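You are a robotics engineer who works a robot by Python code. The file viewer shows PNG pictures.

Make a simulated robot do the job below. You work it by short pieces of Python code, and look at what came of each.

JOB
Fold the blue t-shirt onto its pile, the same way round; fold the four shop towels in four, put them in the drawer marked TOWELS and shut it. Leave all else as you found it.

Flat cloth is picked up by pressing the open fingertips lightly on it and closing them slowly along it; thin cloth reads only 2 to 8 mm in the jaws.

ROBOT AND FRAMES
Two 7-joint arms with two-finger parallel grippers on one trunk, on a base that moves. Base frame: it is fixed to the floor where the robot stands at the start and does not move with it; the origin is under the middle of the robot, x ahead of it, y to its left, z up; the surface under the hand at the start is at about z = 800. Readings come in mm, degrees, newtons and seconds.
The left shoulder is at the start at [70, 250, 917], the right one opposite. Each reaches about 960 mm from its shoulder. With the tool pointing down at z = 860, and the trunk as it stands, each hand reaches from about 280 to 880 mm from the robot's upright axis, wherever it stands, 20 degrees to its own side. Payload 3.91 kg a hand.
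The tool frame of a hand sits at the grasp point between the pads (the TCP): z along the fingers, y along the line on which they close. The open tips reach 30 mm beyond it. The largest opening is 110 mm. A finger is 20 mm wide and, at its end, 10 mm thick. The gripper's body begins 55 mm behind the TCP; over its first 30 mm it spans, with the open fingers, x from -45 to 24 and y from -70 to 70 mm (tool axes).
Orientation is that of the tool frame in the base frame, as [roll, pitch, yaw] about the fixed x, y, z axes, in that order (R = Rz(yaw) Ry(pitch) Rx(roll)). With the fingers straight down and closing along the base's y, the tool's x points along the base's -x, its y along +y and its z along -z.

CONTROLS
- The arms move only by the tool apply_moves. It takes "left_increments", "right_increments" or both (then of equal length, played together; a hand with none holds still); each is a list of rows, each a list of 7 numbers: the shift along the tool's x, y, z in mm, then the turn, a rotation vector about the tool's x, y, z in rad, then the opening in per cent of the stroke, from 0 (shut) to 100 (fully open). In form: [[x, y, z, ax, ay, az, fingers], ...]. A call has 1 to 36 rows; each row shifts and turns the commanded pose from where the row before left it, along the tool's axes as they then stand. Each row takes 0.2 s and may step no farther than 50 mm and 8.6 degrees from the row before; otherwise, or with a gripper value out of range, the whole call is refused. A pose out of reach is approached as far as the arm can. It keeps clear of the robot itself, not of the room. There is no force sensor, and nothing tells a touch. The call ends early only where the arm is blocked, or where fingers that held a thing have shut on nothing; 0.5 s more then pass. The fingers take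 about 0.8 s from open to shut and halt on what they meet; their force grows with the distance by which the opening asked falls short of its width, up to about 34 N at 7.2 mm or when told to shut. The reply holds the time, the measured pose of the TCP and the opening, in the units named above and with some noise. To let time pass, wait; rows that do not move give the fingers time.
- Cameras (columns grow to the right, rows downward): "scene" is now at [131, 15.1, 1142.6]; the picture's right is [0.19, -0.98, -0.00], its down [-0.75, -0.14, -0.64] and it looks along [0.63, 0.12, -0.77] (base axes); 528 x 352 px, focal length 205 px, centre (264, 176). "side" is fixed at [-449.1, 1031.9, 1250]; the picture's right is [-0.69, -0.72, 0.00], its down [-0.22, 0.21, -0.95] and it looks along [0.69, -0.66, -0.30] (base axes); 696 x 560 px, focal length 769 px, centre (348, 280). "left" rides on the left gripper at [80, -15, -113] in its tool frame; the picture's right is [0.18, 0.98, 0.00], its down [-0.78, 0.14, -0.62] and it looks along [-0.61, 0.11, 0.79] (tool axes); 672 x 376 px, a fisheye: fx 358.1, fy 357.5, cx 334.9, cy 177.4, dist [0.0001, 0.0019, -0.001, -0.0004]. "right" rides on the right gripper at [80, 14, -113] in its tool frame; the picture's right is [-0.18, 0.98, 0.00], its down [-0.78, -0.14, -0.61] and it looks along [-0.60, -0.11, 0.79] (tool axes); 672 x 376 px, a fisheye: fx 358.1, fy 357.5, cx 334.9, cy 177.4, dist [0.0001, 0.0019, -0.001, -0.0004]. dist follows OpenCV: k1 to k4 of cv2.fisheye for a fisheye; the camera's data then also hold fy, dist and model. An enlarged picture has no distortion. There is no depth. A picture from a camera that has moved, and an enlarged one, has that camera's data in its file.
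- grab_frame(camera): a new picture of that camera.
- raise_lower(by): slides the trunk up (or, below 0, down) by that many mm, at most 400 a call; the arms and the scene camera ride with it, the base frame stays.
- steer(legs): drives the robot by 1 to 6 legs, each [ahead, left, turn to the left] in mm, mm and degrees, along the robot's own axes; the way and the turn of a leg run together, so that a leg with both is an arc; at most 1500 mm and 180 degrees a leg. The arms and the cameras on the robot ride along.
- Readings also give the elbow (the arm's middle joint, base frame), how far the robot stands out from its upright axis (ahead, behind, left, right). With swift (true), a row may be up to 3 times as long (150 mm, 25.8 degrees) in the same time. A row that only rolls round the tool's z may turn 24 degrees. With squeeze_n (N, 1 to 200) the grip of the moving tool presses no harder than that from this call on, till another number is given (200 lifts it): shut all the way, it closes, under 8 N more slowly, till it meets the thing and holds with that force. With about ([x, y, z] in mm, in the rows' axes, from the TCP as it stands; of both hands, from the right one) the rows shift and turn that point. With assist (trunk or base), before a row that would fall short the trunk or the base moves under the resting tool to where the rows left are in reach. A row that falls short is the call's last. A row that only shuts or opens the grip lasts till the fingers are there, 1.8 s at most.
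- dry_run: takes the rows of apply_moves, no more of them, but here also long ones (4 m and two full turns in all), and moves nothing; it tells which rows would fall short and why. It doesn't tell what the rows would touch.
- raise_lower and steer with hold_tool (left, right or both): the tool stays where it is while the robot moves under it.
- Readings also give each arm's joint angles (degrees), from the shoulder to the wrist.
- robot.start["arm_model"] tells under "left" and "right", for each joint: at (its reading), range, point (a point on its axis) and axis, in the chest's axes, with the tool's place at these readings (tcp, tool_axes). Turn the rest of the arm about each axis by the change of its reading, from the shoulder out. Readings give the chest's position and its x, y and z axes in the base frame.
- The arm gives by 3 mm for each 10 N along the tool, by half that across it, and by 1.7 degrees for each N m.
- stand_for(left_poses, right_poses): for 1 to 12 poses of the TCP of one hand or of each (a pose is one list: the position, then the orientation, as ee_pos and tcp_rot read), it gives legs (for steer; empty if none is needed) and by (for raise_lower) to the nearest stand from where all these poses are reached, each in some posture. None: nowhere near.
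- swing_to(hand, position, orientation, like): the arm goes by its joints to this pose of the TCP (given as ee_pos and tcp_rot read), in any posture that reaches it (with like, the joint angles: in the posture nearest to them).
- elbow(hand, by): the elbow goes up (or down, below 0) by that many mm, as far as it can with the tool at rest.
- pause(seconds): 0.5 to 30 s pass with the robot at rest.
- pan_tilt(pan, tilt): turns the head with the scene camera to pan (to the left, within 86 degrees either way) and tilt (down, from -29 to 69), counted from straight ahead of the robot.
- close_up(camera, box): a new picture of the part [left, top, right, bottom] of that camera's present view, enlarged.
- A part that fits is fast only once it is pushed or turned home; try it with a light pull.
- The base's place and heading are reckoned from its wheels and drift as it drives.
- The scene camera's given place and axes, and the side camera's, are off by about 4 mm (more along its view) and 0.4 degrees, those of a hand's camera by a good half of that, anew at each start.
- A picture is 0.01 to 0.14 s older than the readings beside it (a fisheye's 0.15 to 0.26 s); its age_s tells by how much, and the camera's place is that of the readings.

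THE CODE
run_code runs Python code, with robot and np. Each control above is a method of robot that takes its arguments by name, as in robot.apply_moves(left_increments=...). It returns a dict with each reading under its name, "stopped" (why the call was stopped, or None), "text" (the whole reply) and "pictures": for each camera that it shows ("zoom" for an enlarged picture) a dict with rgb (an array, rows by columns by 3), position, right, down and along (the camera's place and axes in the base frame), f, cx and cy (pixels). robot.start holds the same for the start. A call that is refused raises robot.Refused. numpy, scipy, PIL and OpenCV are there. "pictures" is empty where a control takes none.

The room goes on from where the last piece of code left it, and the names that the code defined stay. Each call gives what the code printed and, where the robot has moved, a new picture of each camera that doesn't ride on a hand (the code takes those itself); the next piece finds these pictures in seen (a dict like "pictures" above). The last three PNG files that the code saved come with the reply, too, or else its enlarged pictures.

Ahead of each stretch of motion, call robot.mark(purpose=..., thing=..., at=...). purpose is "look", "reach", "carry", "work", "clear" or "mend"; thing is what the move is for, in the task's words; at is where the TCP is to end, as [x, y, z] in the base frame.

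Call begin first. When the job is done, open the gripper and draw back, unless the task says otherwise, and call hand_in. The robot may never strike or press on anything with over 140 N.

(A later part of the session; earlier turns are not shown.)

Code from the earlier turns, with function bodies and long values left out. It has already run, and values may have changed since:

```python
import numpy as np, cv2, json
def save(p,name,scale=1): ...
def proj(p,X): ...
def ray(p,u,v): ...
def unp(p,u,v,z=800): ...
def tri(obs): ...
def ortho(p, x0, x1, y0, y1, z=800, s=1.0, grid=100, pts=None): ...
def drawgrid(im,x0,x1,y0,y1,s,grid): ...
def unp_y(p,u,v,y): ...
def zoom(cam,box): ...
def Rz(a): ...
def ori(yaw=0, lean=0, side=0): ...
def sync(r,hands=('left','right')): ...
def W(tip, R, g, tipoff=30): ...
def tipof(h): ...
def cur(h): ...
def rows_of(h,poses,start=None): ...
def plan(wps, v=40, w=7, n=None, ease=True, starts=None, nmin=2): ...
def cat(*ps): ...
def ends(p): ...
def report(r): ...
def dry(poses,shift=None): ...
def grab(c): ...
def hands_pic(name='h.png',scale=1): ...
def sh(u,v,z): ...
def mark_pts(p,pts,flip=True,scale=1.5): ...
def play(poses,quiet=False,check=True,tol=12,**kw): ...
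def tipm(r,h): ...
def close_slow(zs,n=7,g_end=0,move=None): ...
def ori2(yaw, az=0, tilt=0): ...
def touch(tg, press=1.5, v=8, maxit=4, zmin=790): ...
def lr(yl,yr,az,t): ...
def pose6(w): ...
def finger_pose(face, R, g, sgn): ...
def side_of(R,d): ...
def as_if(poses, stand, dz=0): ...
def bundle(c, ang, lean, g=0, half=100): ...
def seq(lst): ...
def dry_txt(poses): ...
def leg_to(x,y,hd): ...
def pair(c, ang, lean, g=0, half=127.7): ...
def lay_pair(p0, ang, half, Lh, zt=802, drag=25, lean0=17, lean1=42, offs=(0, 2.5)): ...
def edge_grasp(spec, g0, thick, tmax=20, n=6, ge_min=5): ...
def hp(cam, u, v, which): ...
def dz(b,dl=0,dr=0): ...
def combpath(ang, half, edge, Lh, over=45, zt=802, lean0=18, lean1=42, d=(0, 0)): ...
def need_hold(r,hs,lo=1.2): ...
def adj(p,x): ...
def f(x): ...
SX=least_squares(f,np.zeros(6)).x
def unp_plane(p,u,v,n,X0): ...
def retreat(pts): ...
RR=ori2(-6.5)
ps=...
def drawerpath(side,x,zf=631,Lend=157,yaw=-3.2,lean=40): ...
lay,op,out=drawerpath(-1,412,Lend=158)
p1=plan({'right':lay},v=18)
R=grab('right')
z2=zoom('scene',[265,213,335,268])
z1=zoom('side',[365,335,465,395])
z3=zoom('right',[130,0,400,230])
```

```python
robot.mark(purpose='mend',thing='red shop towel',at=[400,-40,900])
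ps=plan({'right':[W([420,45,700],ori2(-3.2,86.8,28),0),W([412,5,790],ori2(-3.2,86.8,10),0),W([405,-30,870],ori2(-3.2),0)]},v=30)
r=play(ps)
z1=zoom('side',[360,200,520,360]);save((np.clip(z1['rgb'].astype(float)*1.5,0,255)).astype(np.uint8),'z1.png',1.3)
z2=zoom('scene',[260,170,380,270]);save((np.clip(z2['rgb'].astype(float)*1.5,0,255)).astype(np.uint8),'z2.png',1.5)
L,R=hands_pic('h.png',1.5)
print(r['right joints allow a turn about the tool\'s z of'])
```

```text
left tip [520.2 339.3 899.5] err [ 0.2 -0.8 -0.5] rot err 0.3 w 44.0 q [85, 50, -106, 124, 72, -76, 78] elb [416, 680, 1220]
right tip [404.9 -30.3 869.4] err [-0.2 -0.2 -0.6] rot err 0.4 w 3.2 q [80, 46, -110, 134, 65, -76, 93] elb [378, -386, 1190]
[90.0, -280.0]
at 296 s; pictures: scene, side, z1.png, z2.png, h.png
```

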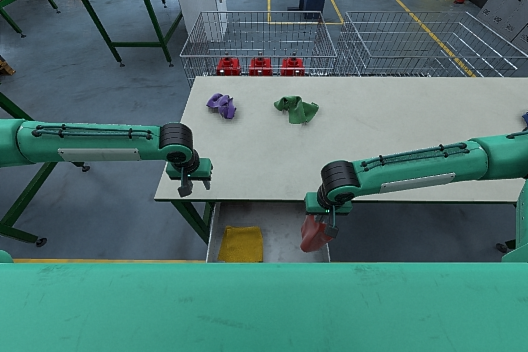

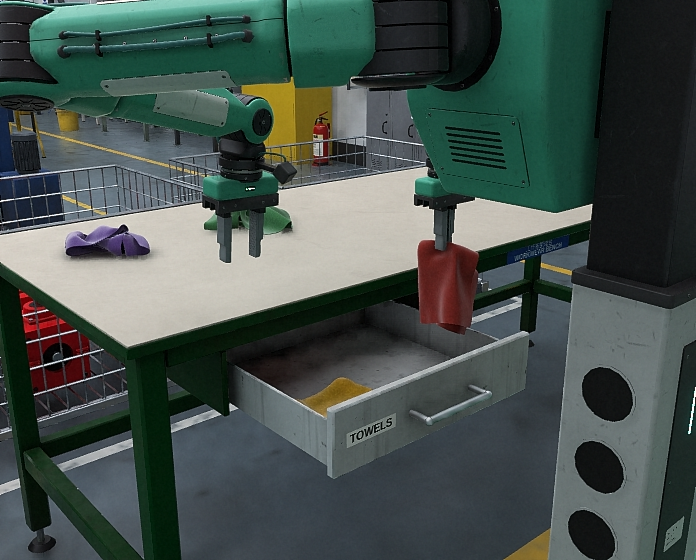

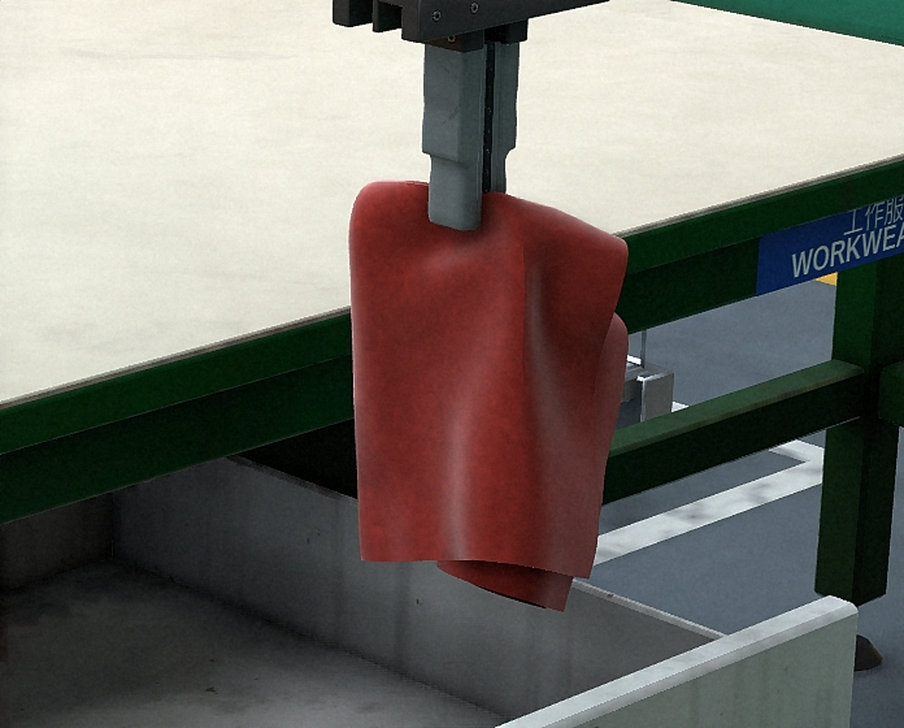

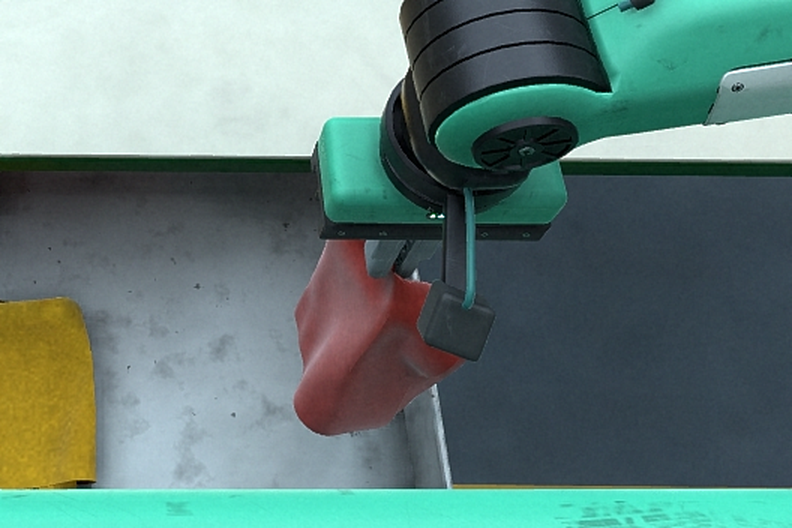

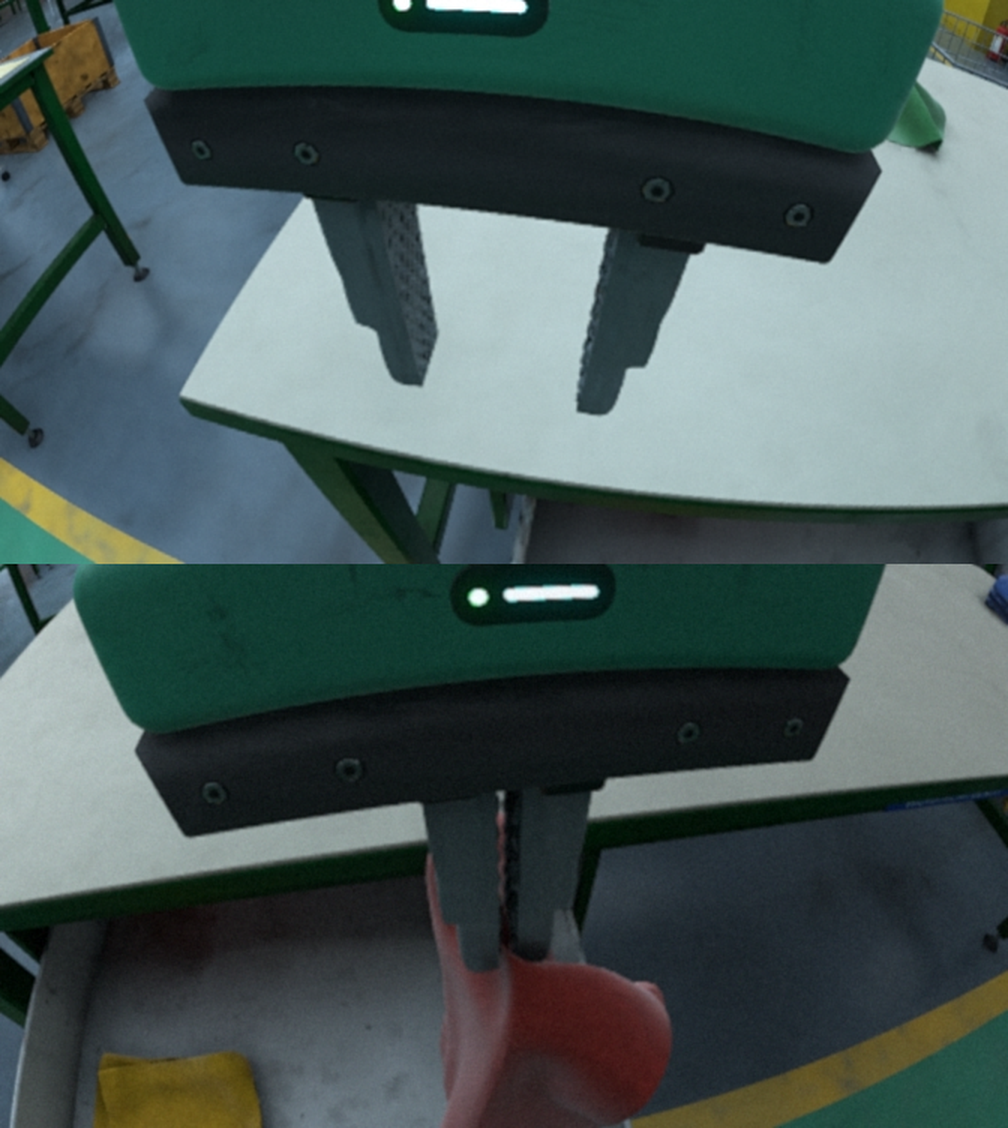

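```python
print(SX)
z1a=adj(z1,SX)
print(z1['rgb'].shape,z2['rgb'].shape)
# rays to the +y half's lower far corner
print(unp(z1a,360/1.3,558/1.3,740),unp(z1a,360/1.3,558/1.3,750),unp(z1a,360/1.3,558/1.3,730))
RRm=ori2(42);RLm=ori2(-138,42,85)
ps=plan({'right':[W([425,-10,980],ori2(15),0),W([470,30,1065],RRm,0)],'left':[W([560,270,935],ori2(-65,60,35),36),W([575,155,955],RLm,30)]},v=35,w=7.5)
print(len(ps['left']),dry_txt(ps))
```

```text
[  7.52438455   2.29275482  -3.84447293   6.5013361  -18.30073197
  -3.51689162]
(560, 696, 3) (352, 528, 3)
[404.70374848  24.38624153 740.        ] [387.97461382  43.91725866 750.        ] [421.43288314   4.8552244  730.        ]
22 every row is in reach
at 296 s; pictures: scene, side
```

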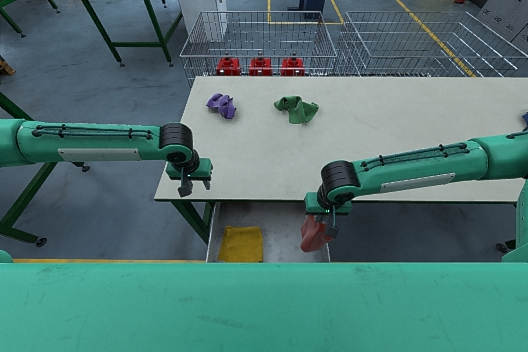

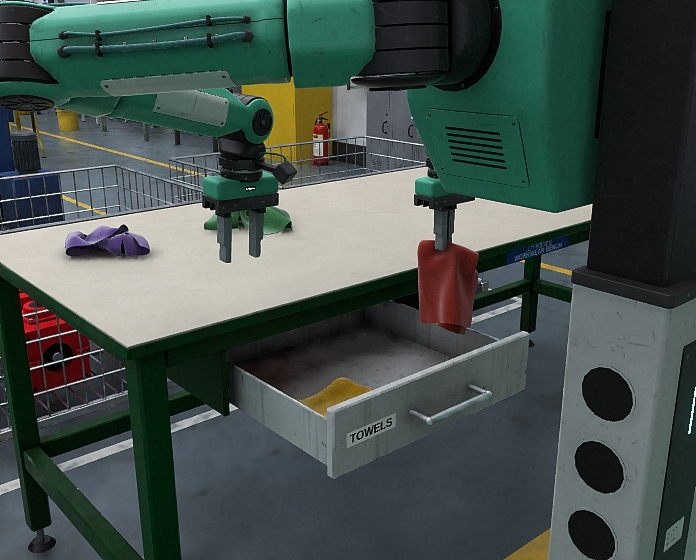

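```python
ps=plan({'right':[W([425,-10,985],ori2(15),0),W([478,30,1085],RRm,0)],'left':[W([565,270,940],ori2(-65,60,35),36),W([575,150,958],RLm,30)]},v=35,w=7.5)
robot.mark(purpose='mend',thing='red shop towel',at=[597,170,960])
r=play(ps)
z1=zoom('side',[280,60,480,260]);save((np.clip(z1['rgb'].astype(float)*1.3,0,255)).astype(np.uint8),'z1.png',1.3)
z2=zoom('scene',[220,90,380,230]);save((np.clip(z2['rgb'].astype(float)*1.3,0,255)).astype(np.uint8),'z2.png',1.5)
L,R=hands_pic('h.png',1.5)
```

```text
left tip [576.4 149.7 956.5] err [ 1.3 -0.2 -1.3] rot err 0.5 w 29.2 q [57, 24, -72, 66, 145, -94, -100] elb [454, 531, 1049]
right tip [ 476.8   29.7 1084.3] err [-1.2 -0.3 -0.7] rot err 0.6 w 3.2 q [102, 36, -93, 125, 100, -88, 44] elb [420, -336, 1315]
at 302 s; pictures: scene, side, z1.png, z2.png, h.png
```

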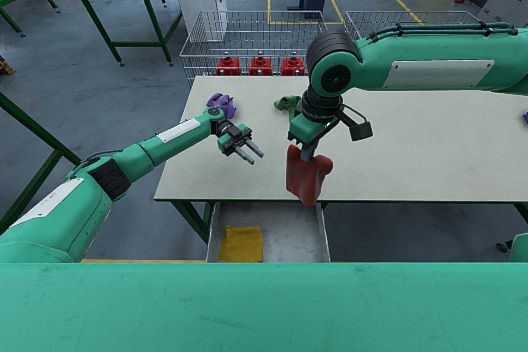

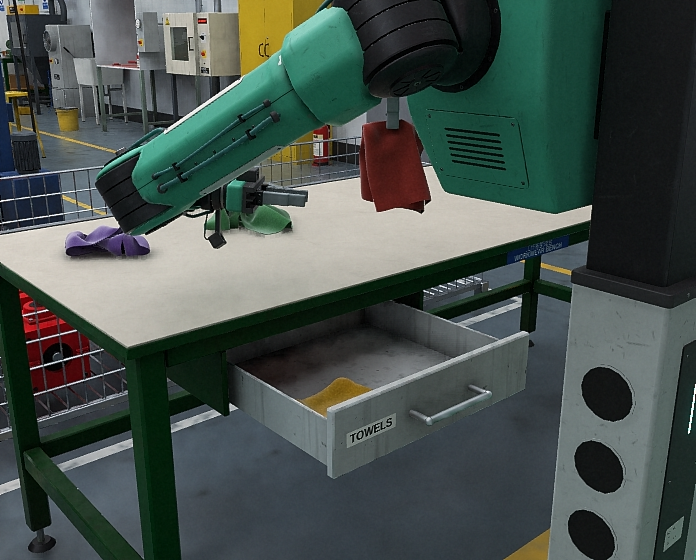

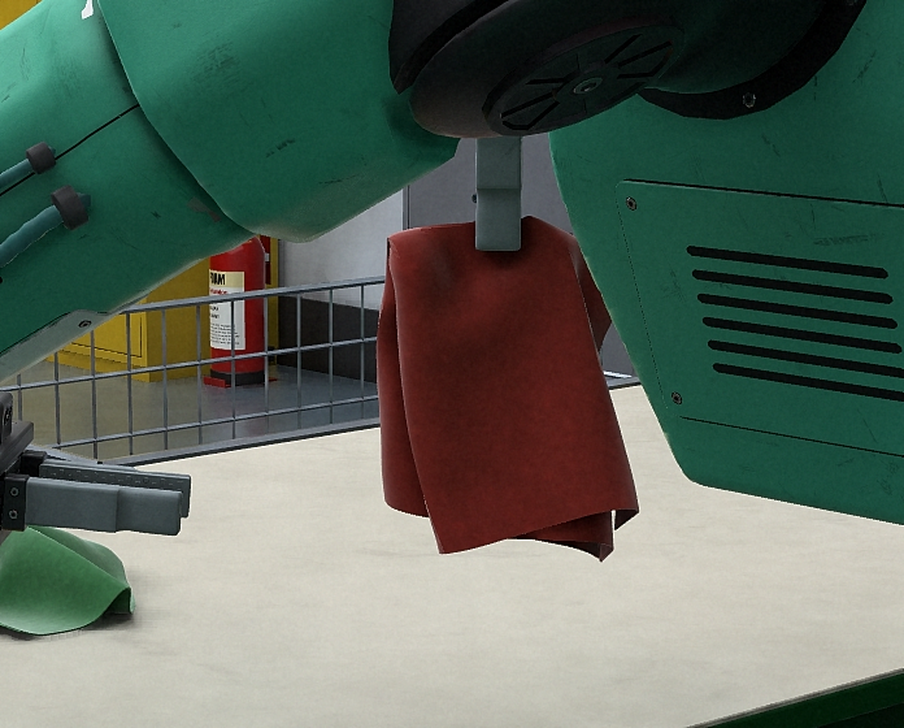

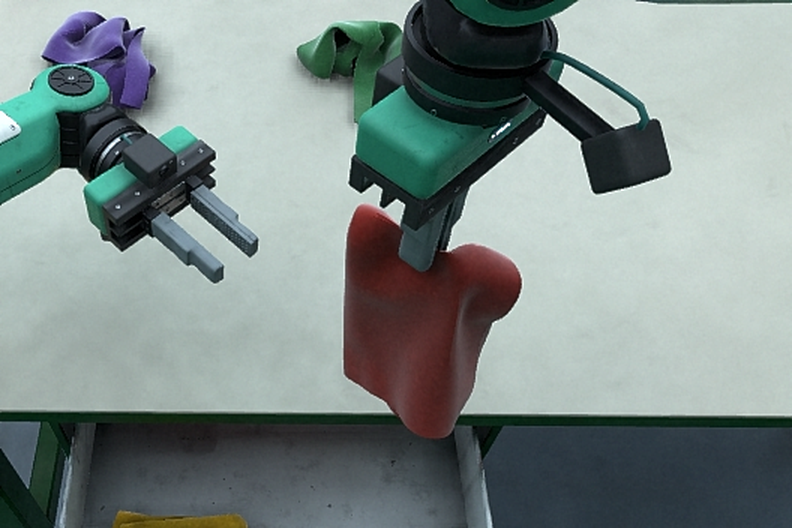

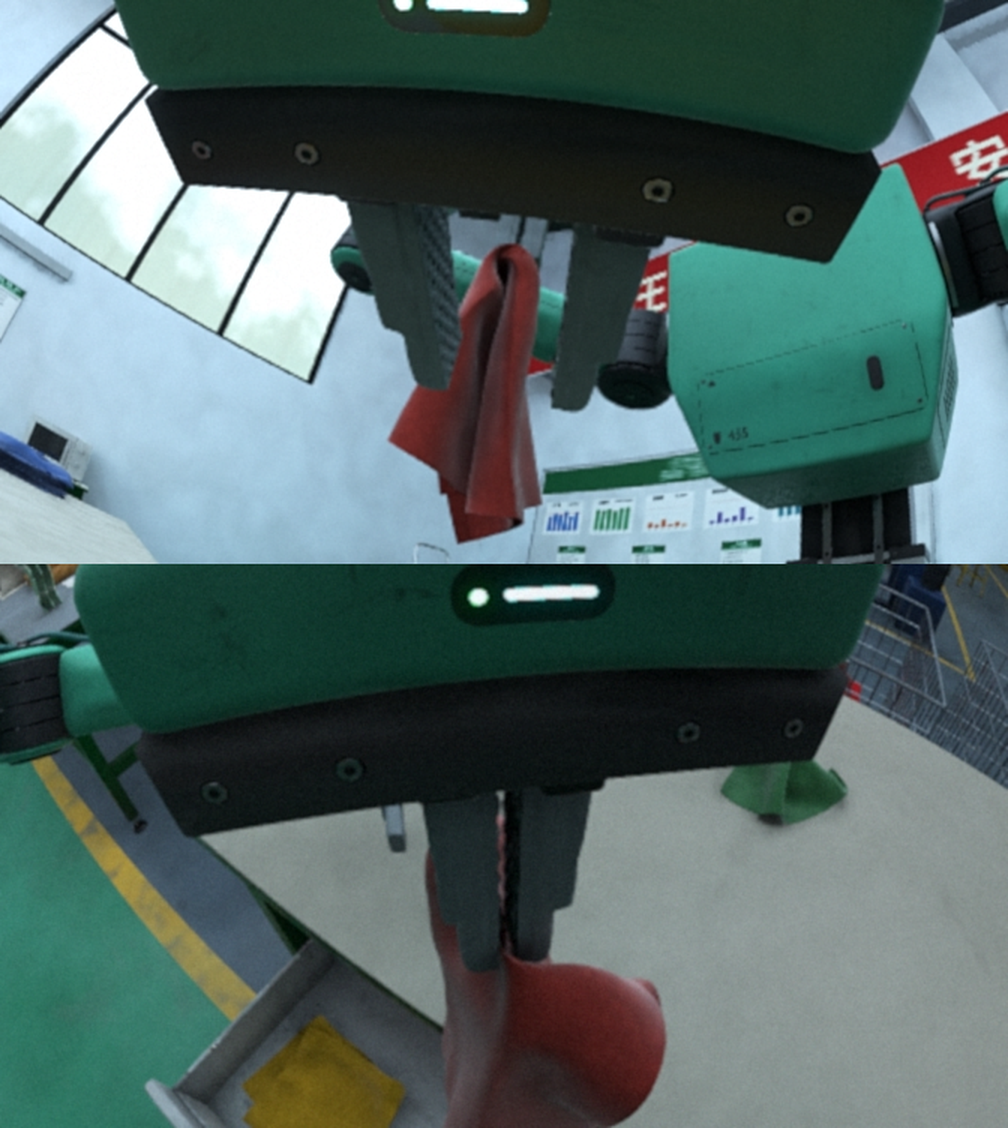

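```python
def br(p,k=1.5,flip=False):
    a=p['rgb'][::-1,::-1] if flip else p['rgb']
    return (np.clip(a.astype(float)*k,0,255)).astype(np.uint8)
z3=zoom('left',[280,0,430,130]);save(br(z3,1.3,True),'z3.png',1.5);print(z3['rgb'].shape)
print(tri([(adj(z1,SX),441/1.3,553/1.3),(z2,345/1.5,373/1.5)]))
print(tri([(adj(z1,SX),441/1.3,553/1.3),hp(L,468,511,'L')]))
print(tri([(adj(z1,SX),386/1.3,503/1.3),hp(L,390,440,'L')]))
print('check tip R', tri([(adj(z1,SX),498/1.3,249/1.3),(z2,415/1.5,268/1.5)]))
```

```text
(672, 672, 3)
(array([475.19150339,  65.28857806, 939.62024533]), [0.22772833646234714, 0.22772833646238327])
(array([492.02103953,  47.51721359, 933.56760734]), [0.2793263266207955, 0.27932632662091084])
(array([541.66447349,  37.60704572, 952.70691737]), [3.0110711228893625, 3.0110711228893123])
check tip R (array([ 466.94603217,   35.95863848, 1082.23037266]), [0.47983903784924586, 0.47983903784931337])
at 302 s; pictures: z3.png
```

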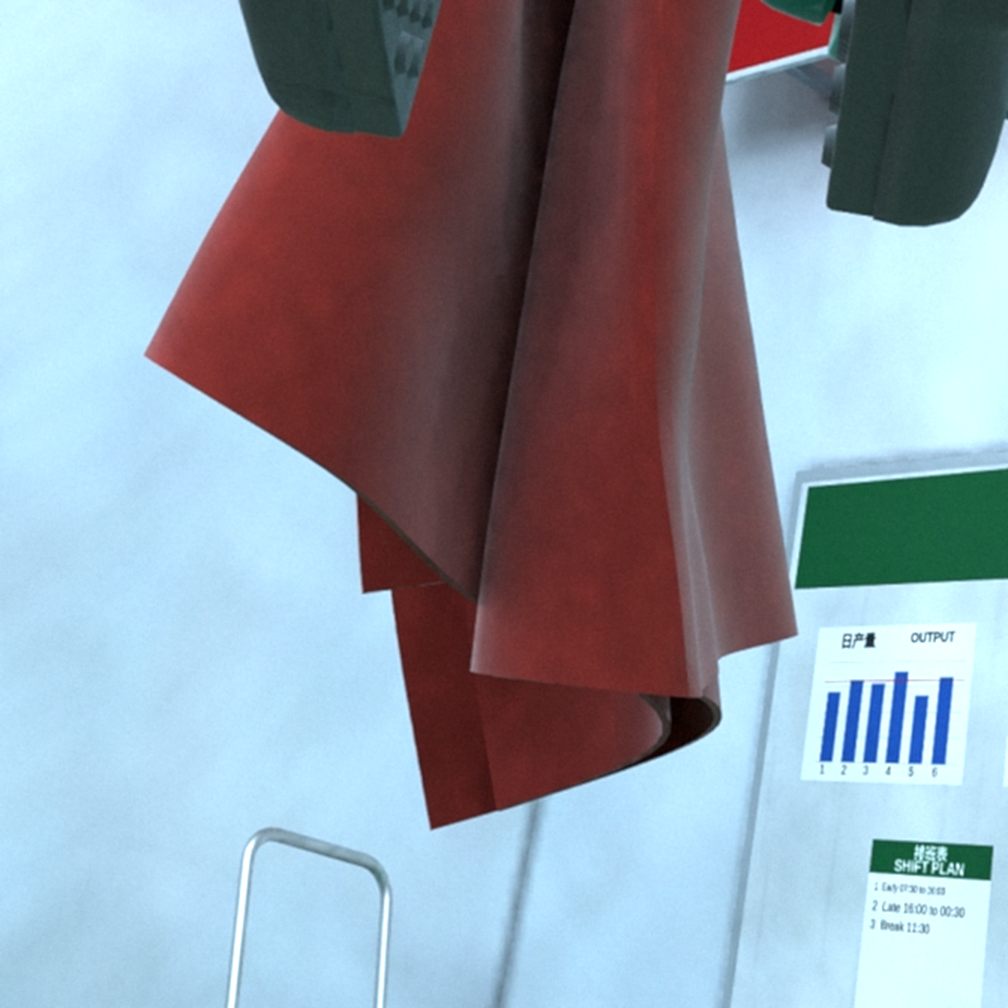

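```python
def fz(p,u,v,s): 
    H,Wd=p['rgb'].shape[:2];return (p,Wd-u/s,H-v/s)
c,e=tri([fz(z3,697,697,1.5),(z2,345/1.5,373/1.5)]);print(c,e)
print(tri([fz(z3,697,697,1.5),(adj(z1,SX),441/1.3,553/1.3)]))
print(unp(*fz(z3,472,670,1.5),938) , tri([fz(z3,795,635,1.5),(adj(z1,SX),612/1.3,510/1.3)]))
```

```text
[475.92478328  66.09475029 935.38095189] [2.0438011410046366, 2.043801141004452]
(array([473.84799304,  65.80145583, 937.22146384]), [2.586090924894563, 2.5860909248945685])
[470.45693905  20.72031705 938.        ] (array([405.84327132,  20.10107664, 961.83867507]), [2.5166806183048585, 2.5166806183049184])
at 302 s; pictures: none, as the robot has not moved
```

```python
RLg=ori2(-128,52,86);a=np.array([-0.616,-0.788,0]);pg=np.array([467.5,41,958.])
ps=plan({'left':[W(pg-a*60+[0,0,2],RLg,42),W(pg,RLg,42)]},v=25)
robot.mark(purpose='mend',thing='red shop towel',at=[float(v) for v in ps['left'][-1][0]])
r=play(ps)
z3=zoom('left',[250,0,430,200]);save(br(z3,1.3,True),'z3.png',1.3)
z2=zoom('scene',[250,125,350,215]);save(br(z2,1.3),'z2.png',1.5)
```

```text
left tip [469.5  40.3 957. ] err [ 1.8 -0.6 -0.8] rot err 0.6 w 43.2 q [47, 25, -71, 90, 138, -65, -90] elb [416, 536, 999]
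right tip [ 476.8   29.6 1084.3] err [-1.2 -0.4 -0.7] rot err 0.6 w 3.2 q [102, 36, -93, 125, 100, -88, 44] elb [420, -336, 1315]
at 305 s; pictures: scene, side, z3.png, z2.png
```

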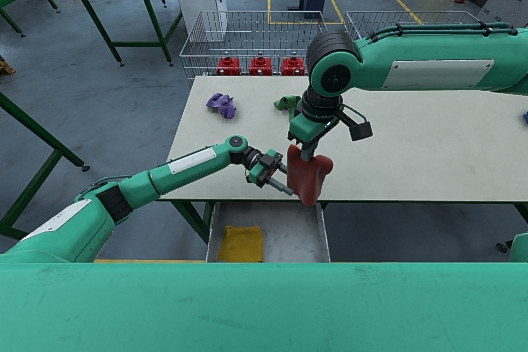

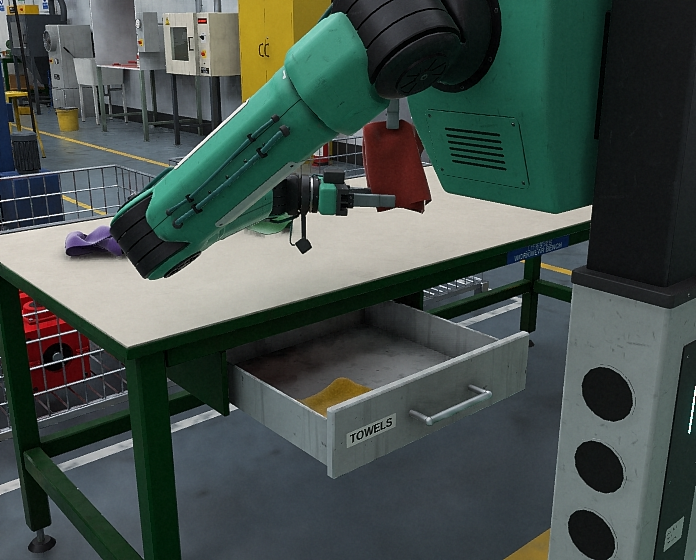

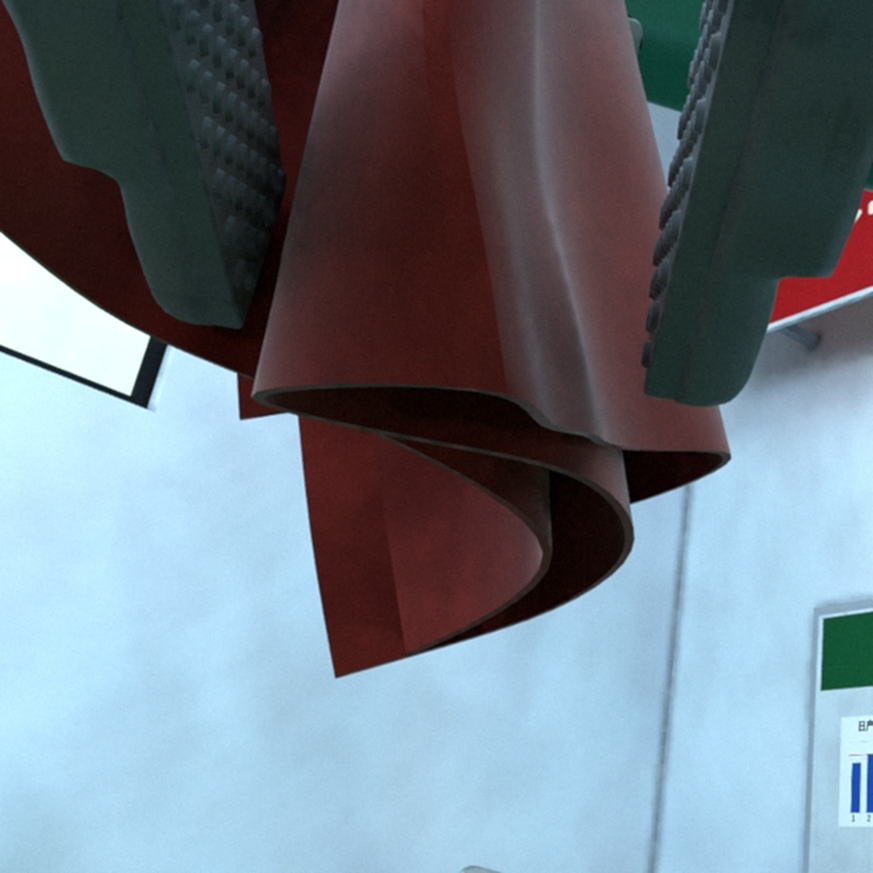

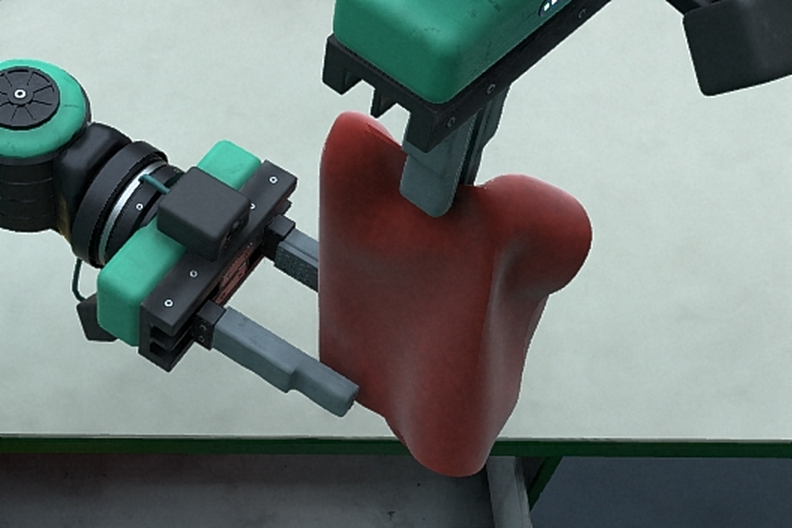

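```python
for nm,pts in {'apex':[(255,398)],'outer':[(400,385),(500,392),(560,430),(610,446),(730,457)],'inner':[(300,415),(400,438),(550,467),(630,530),(550,610),(410,655)],'other':[(0,235),(150,335),(250,375),(400,440),(500,490),(548,545)]}.items():
    print(nm,[np.round(unp(*fz(z3,u,v,1.3),937 if nm!='other' else 940))[:2].tolist() for u,v in pts])
p,R_,g=cur('left');print([np.round(p+R_.apply([0,s*21.5,30])) for s in (-1,1)])
print(tri([fz(z3,255,398,1.3),(adj(z1,SX),441/1.3,553/1.3)]))
```

```text
apex [[490.0, 36.0]]
outer [[483.0, 54.0], [477.0, 62.0], [467.0, 60.0], [462.0, 61.0], [454.0, 70.0]]
inner [[484.0, 36.0], [475.0, 41.0], [461.0, 50.0], [443.0, 43.0], [423.0, 4.0], [411.0, -47.0]]
other [[522.0, 41.0], [502.0, 33.0], [490.0, 33.0], [470.0, 33.0], [453.0, 31.0], [436.0, 20.0]]
[array([451.,  54., 958.]), array([484.,  28., 958.])]
(array([494.02525503,  45.53581139, 933.23060184]), [0.03807357060593932, 0.03807357060556428])
at 305 s; pictures: none, as the robot has not moved
```

```python
apex=np.array([494,45,0.]);tR=tipof('right');ang=62
def rotabout(t,c,a): return c+Rz(a).apply(t-c)
RLg=ori2(-143,37,86);a=np.array([-np.cos(np.radians(37)),-np.sin(np.radians(37)),0])
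pre=np.array([494,45,956.])-a*22
ps=plan({'right':[W(rotabout(tR,apex,12),ori2(54),0),W(rotabout(tR,apex,ang),ori2(42+ang),0)],'left':[W(pg+np.array([.616,.788,0])*36,ori2(-131,49,86),40),W(pre,RLg,34)]},v=18,w=9)
robot.mark(purpose='mend',thing='red shop towel',at=[float(v) for v in ps['left'][-1][0]])
r=play(ps)
z3=zoom('left',[250,0,430,200]);save(br(z3,1.3,True),'z3.png',1.3)
z2=zoom('scene',[250,125,350,215]);save(br(z2,1.3),'z2.png',1.5)
z1=zoom('side',[320,100,460,240]);save(br(z1,1.3),'z1.png',1.3)
```

```text
left tip [513.   57.6 955.1] err [ 1.2 -0.5 -0.8] rot err 0.5 w 34.0 q [54, 17, -73, 71, 142, -88, -96] elb [455, 479, 1025]
right tip [ 498.7   23.2 1084.6] err [-1.  -0.6 -0.4] rot err 0.3 w 3.2 q [99, 37, -90, 122, 99, -91, -22] elb [421, -339, 1300]
at 308 s; pictures: scene, side, z3.png, z2.png, z1.png
```

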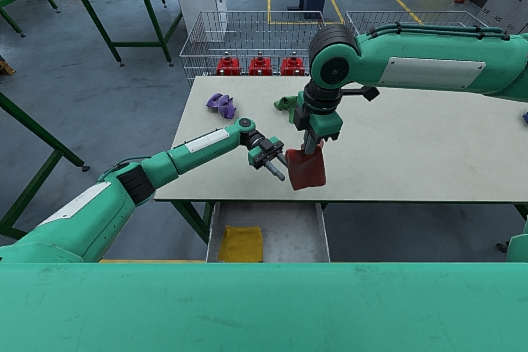

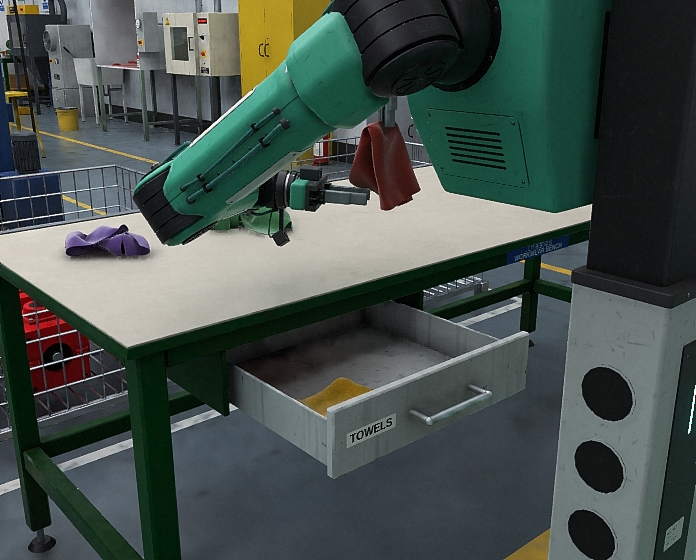

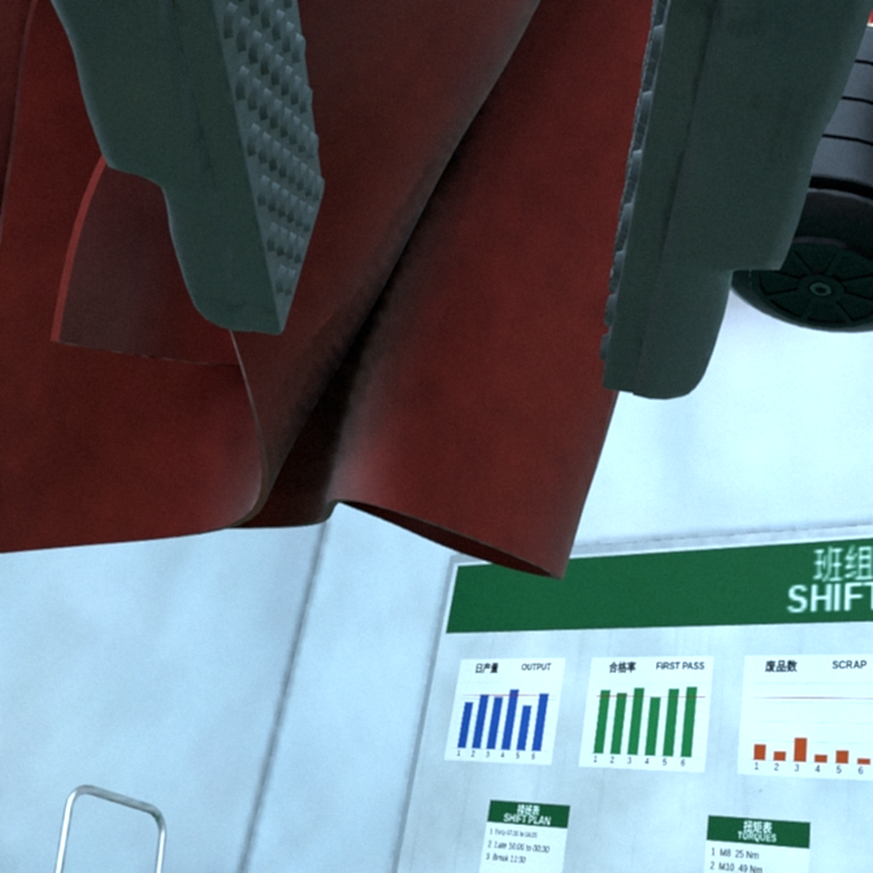

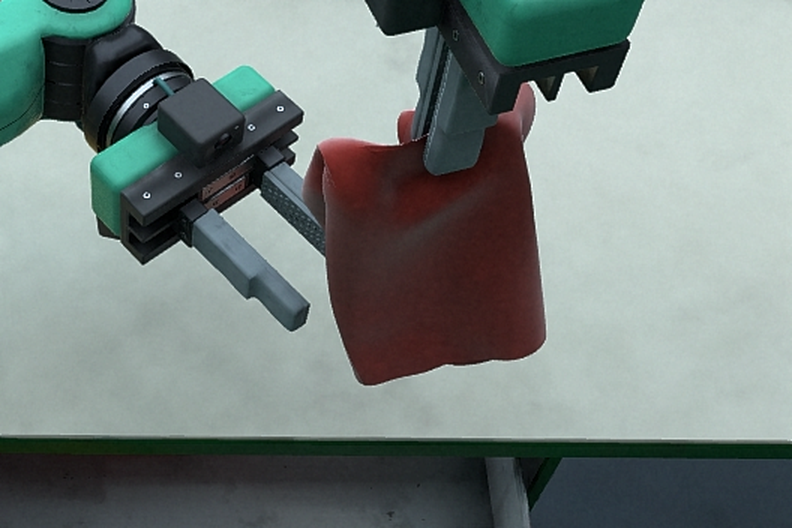

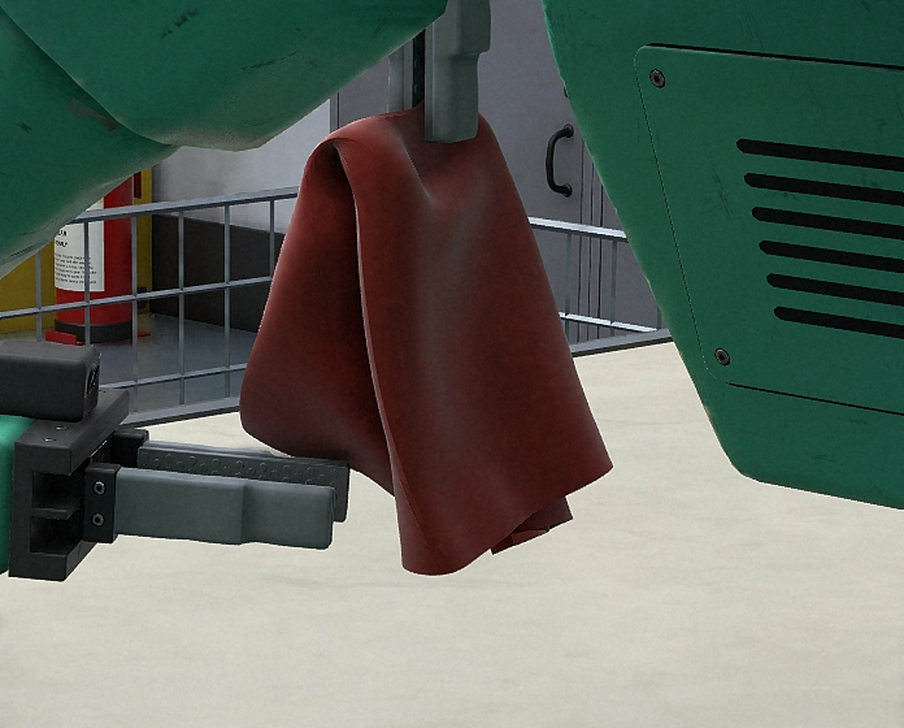

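```python
c,e=tri([fz(z3,337,502,1.3),(adj(z1,SX),404/1.3,568/1.3)]);print(c,e)
print(tri([fz(z3,565,577,1.3),(z2,368/1.5,385/1.5)]))
print(tri([fz(z3,565,577,1.3),(adj(z1,SX),445/1.3,574/1.3)]))
p,R_,g=cur('left');print([np.round(p+R_.apply([0,s*17,30])) for s in (-1,1)])
print([np.round(unp(*fz(z3,u,v,1.3),c[2])) for u,v in [(337,502),(450,535),(565,577),(450,555),(300,523),(245,526)]])
```

```text
[499.30054879  30.52557392 935.65266727] [0.8279174418067041, 0.8279174418066306]
(array([467.47678814,  41.13317729, 938.489301  ]), [2.0768995320851955, 2.0768995320849983])
(array([467.3430285 ,  42.96141219, 938.57135495]), [1.3849865703772732, 1.3849865703775617])
[array([501.,  72., 956.]), array([522.,  45., 956.])]
[array([501.,  33., 936.]), array([489.,  40., 936.]), array([472.,  47., 936.]), array([481.,  35., 936.]), array([495.,  20., 936.]), array([496.,  10., 936.])]
at 308 s; pictures: none, as the robot has not moved
```

```python
RLg=ori2(-120,60,86)
ps=plan({'left':[W([556,92,953],ori2(-137,43,86),36),W([552,128,968],RLg,40)]},v=22)
robot.mark(purpose='mend',thing='red shop towel',at=[float(v) for v in ps['left'][-1][0]])
r=play(ps)
z3=zoom('left',[250,0,430,200]);save(br(z3,1.3,True),'z3.png',1.3)
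z2=zoom('scene',[240,115,340,205]);save(br(z2,1.3),'z2.png',1.5)
z1=zoom('side',[300,100,440,240]);save(br(z1,1.3),'z1.png',1.3)
```

```text
left tip [553.2 128.3 966.3] err [ 1.   0.4 -1.5] rot err 0.6 w 40.2 q [49, 33, -66, 85, 143, -70, -93] elb [406, 588, 1024]
right tip [ 498.8   23.6 1084.5] err [-0.8 -0.2 -0.5] rot err 0.4 w 3.2 q [99, 37, -90, 122, 99, -91, -22] elb [421, -339, 1300]
at 311 s; pictures: scene, side, z3.png, z2.png, z1.png
```

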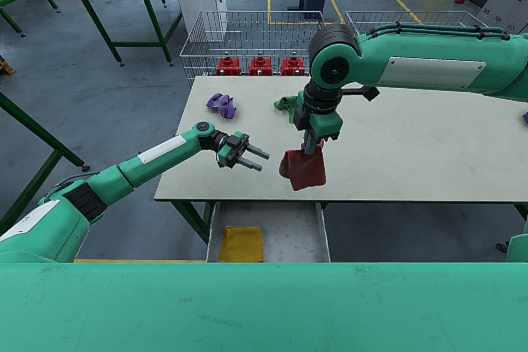

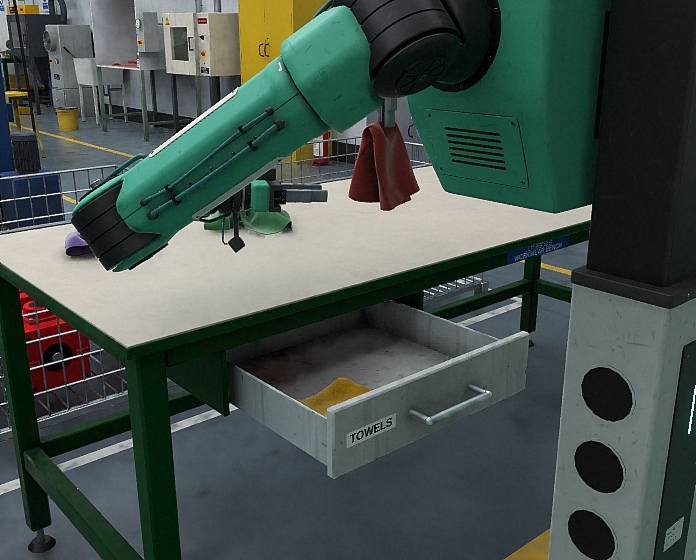

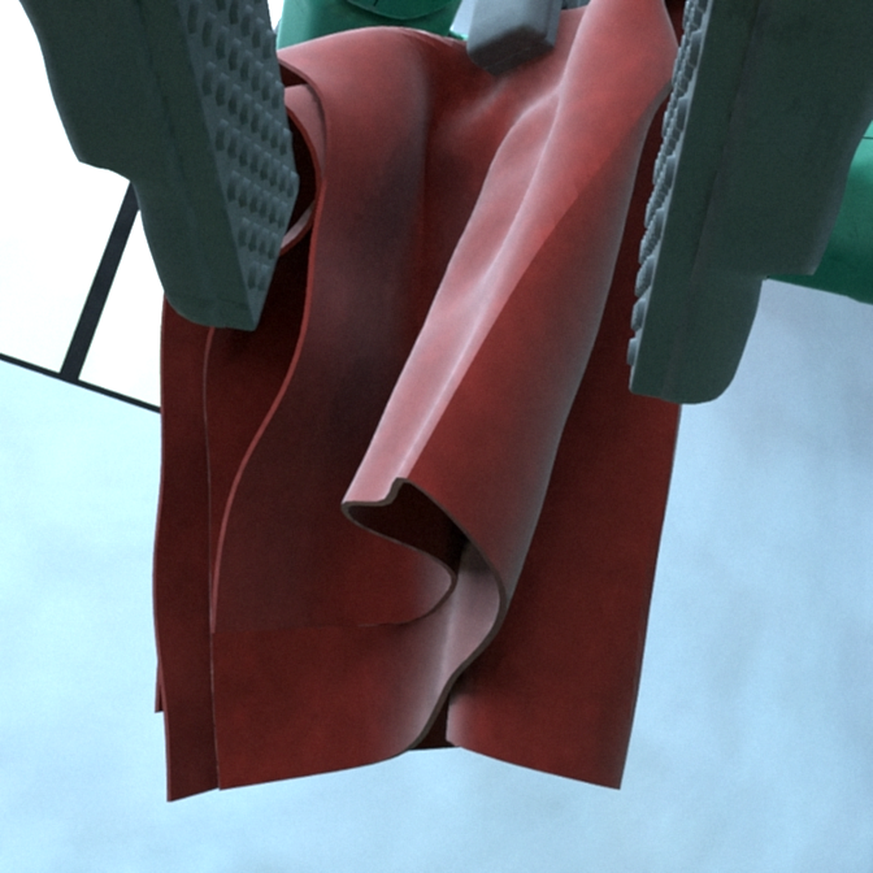

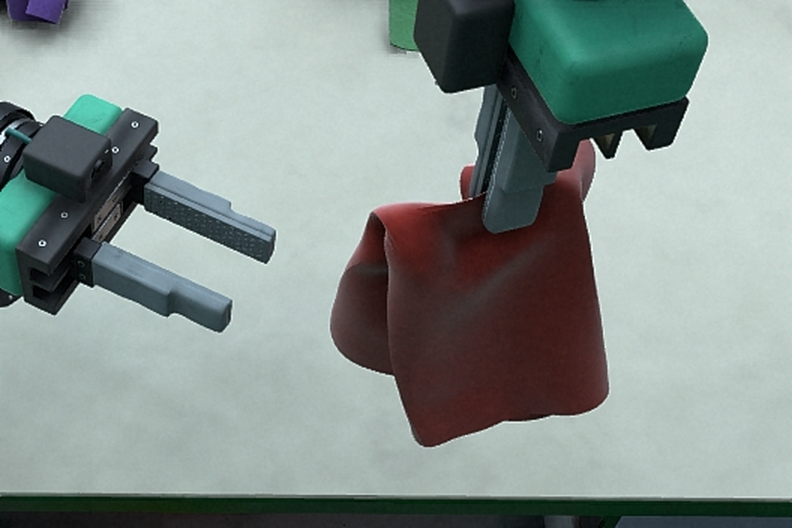

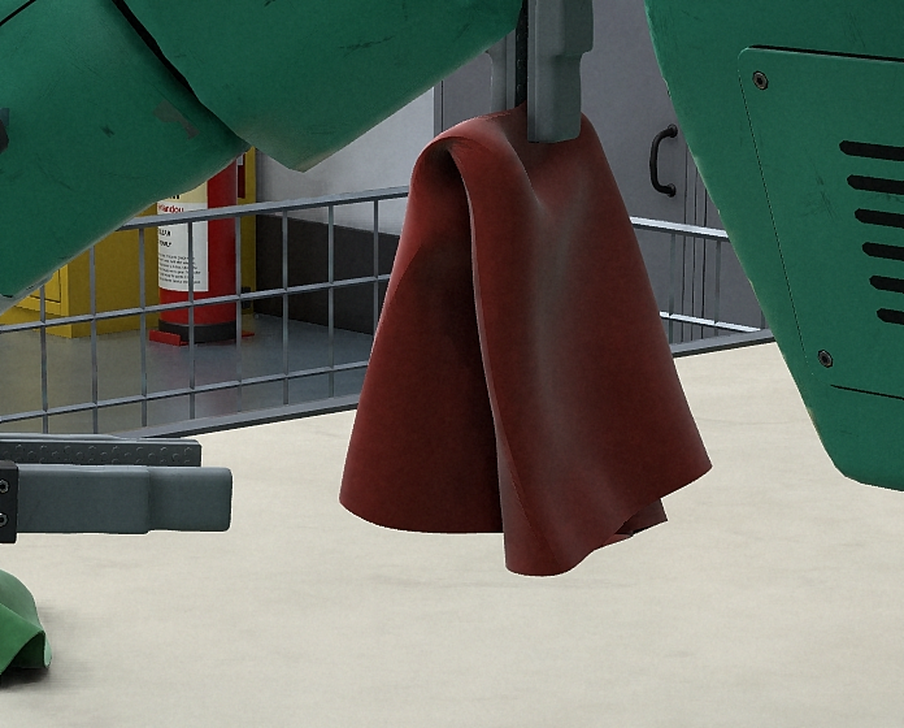

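```python
c,e=tri([fz(z3,400,482,1.3),(adj(z1,SX),341/1.3,499/1.3)]);print(c,e)
print(tri([fz(z3,346,507,1.3),(adj(z1,SX),341/1.3,499/1.3)]))
print(tri([fz(z3,502,600,1.3),(z2,345/1.5,358/1.5)]))
for zz in (c[2],c[2]-6):print([np.round(unp(*fz(z3,u,v,1.3),zz)).tolist() for u,v in [(400,482),(346,507),(455,578),(460,530),(502,600)]])
```

```text
[534.57336983  76.47154695 960.46902652] [0.2935564835638951, 0.29355648356412434]
(array([540.12635323,  70.50427702, 957.51688731]), [1.587565810843099, 1.5875658108428325])
(array([515.59656053,  77.33063995, 948.53613449]), [0.37855621445391924, 0.37855621445383836])
[[534.0, 76.0, 960.0], [534.0, 56.0, 960.0], [504.0, 37.0, 960.0], [517.0, 63.0, 960.0], [492.0, 33.0, 960.0]]
[[542.0, 93.0, 954.0], [542.0, 76.0, 954.0], [514.0, 59.0, 954.0], [526.0, 82.0, 954.0], [503.0, 55.0, 954.0]]
at 311 s; pictures: none, as the robot has not moved
```

```python
RLg=ori2(-138,42,80);a=RLg.apply([0,0,1]);pg=np.array([514,62,971.])
ps=plan({'left':[W(pg-a*46,RLg,42),W(pg,RLg,42)]},v=20)
robot.mark(purpose='mend',thing='red shop towel',at=[float(v) for v in ps['left'][-1][0]])
r=play(ps)
z3=zoom('left',[250,0,430,200]);save(br(z3,1.3,True),'z3a.png',1.0)
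p,R_,g=cur('left');r=play({'left':[(p,R_,g) for g in (30,18,8,0)]})
z3=zoom('left',[250,0,430,200]);save(br(z3,1.3,True),'z3.png',1.0)
z1=zoom('side',[300,100,440,240]);save(br(z1,1.3),'z1.png',1.3)
```

```text
left tip [515.8  61.7 969.4] err [ 1.6 -0.2 -1.4] rot err 0.4 w 40.2 q [56, 21, -74, 79, 139, -80, -91] elb [457, 509, 1041]
right tip [ 498.7   23.2 1084.5] err [-1.  -0.6 -0.5] rot err 0.4 w 3.2 q [99, 37, -90, 122, 99, -91, -22] elb [421, -339, 1300]
left tip [516.4  61.2 969.5] err [ 2.2 -0.8 -1.2] rot err 0.7 w 3.2 q [57, 21, -73, 79, 139, -80, -91] elb [458, 508, 1042]
right tip [ 498.7   23.2 1084.5] err [-1.  -0.6 -0.5] rot err 0.4 w 3.2 q [99, 37, -90, 122, 99, -91, -22] elb [421, -339, 1300]
at 315 s; pictures: scene, side, z3a.png, z3.png, z1.png
```

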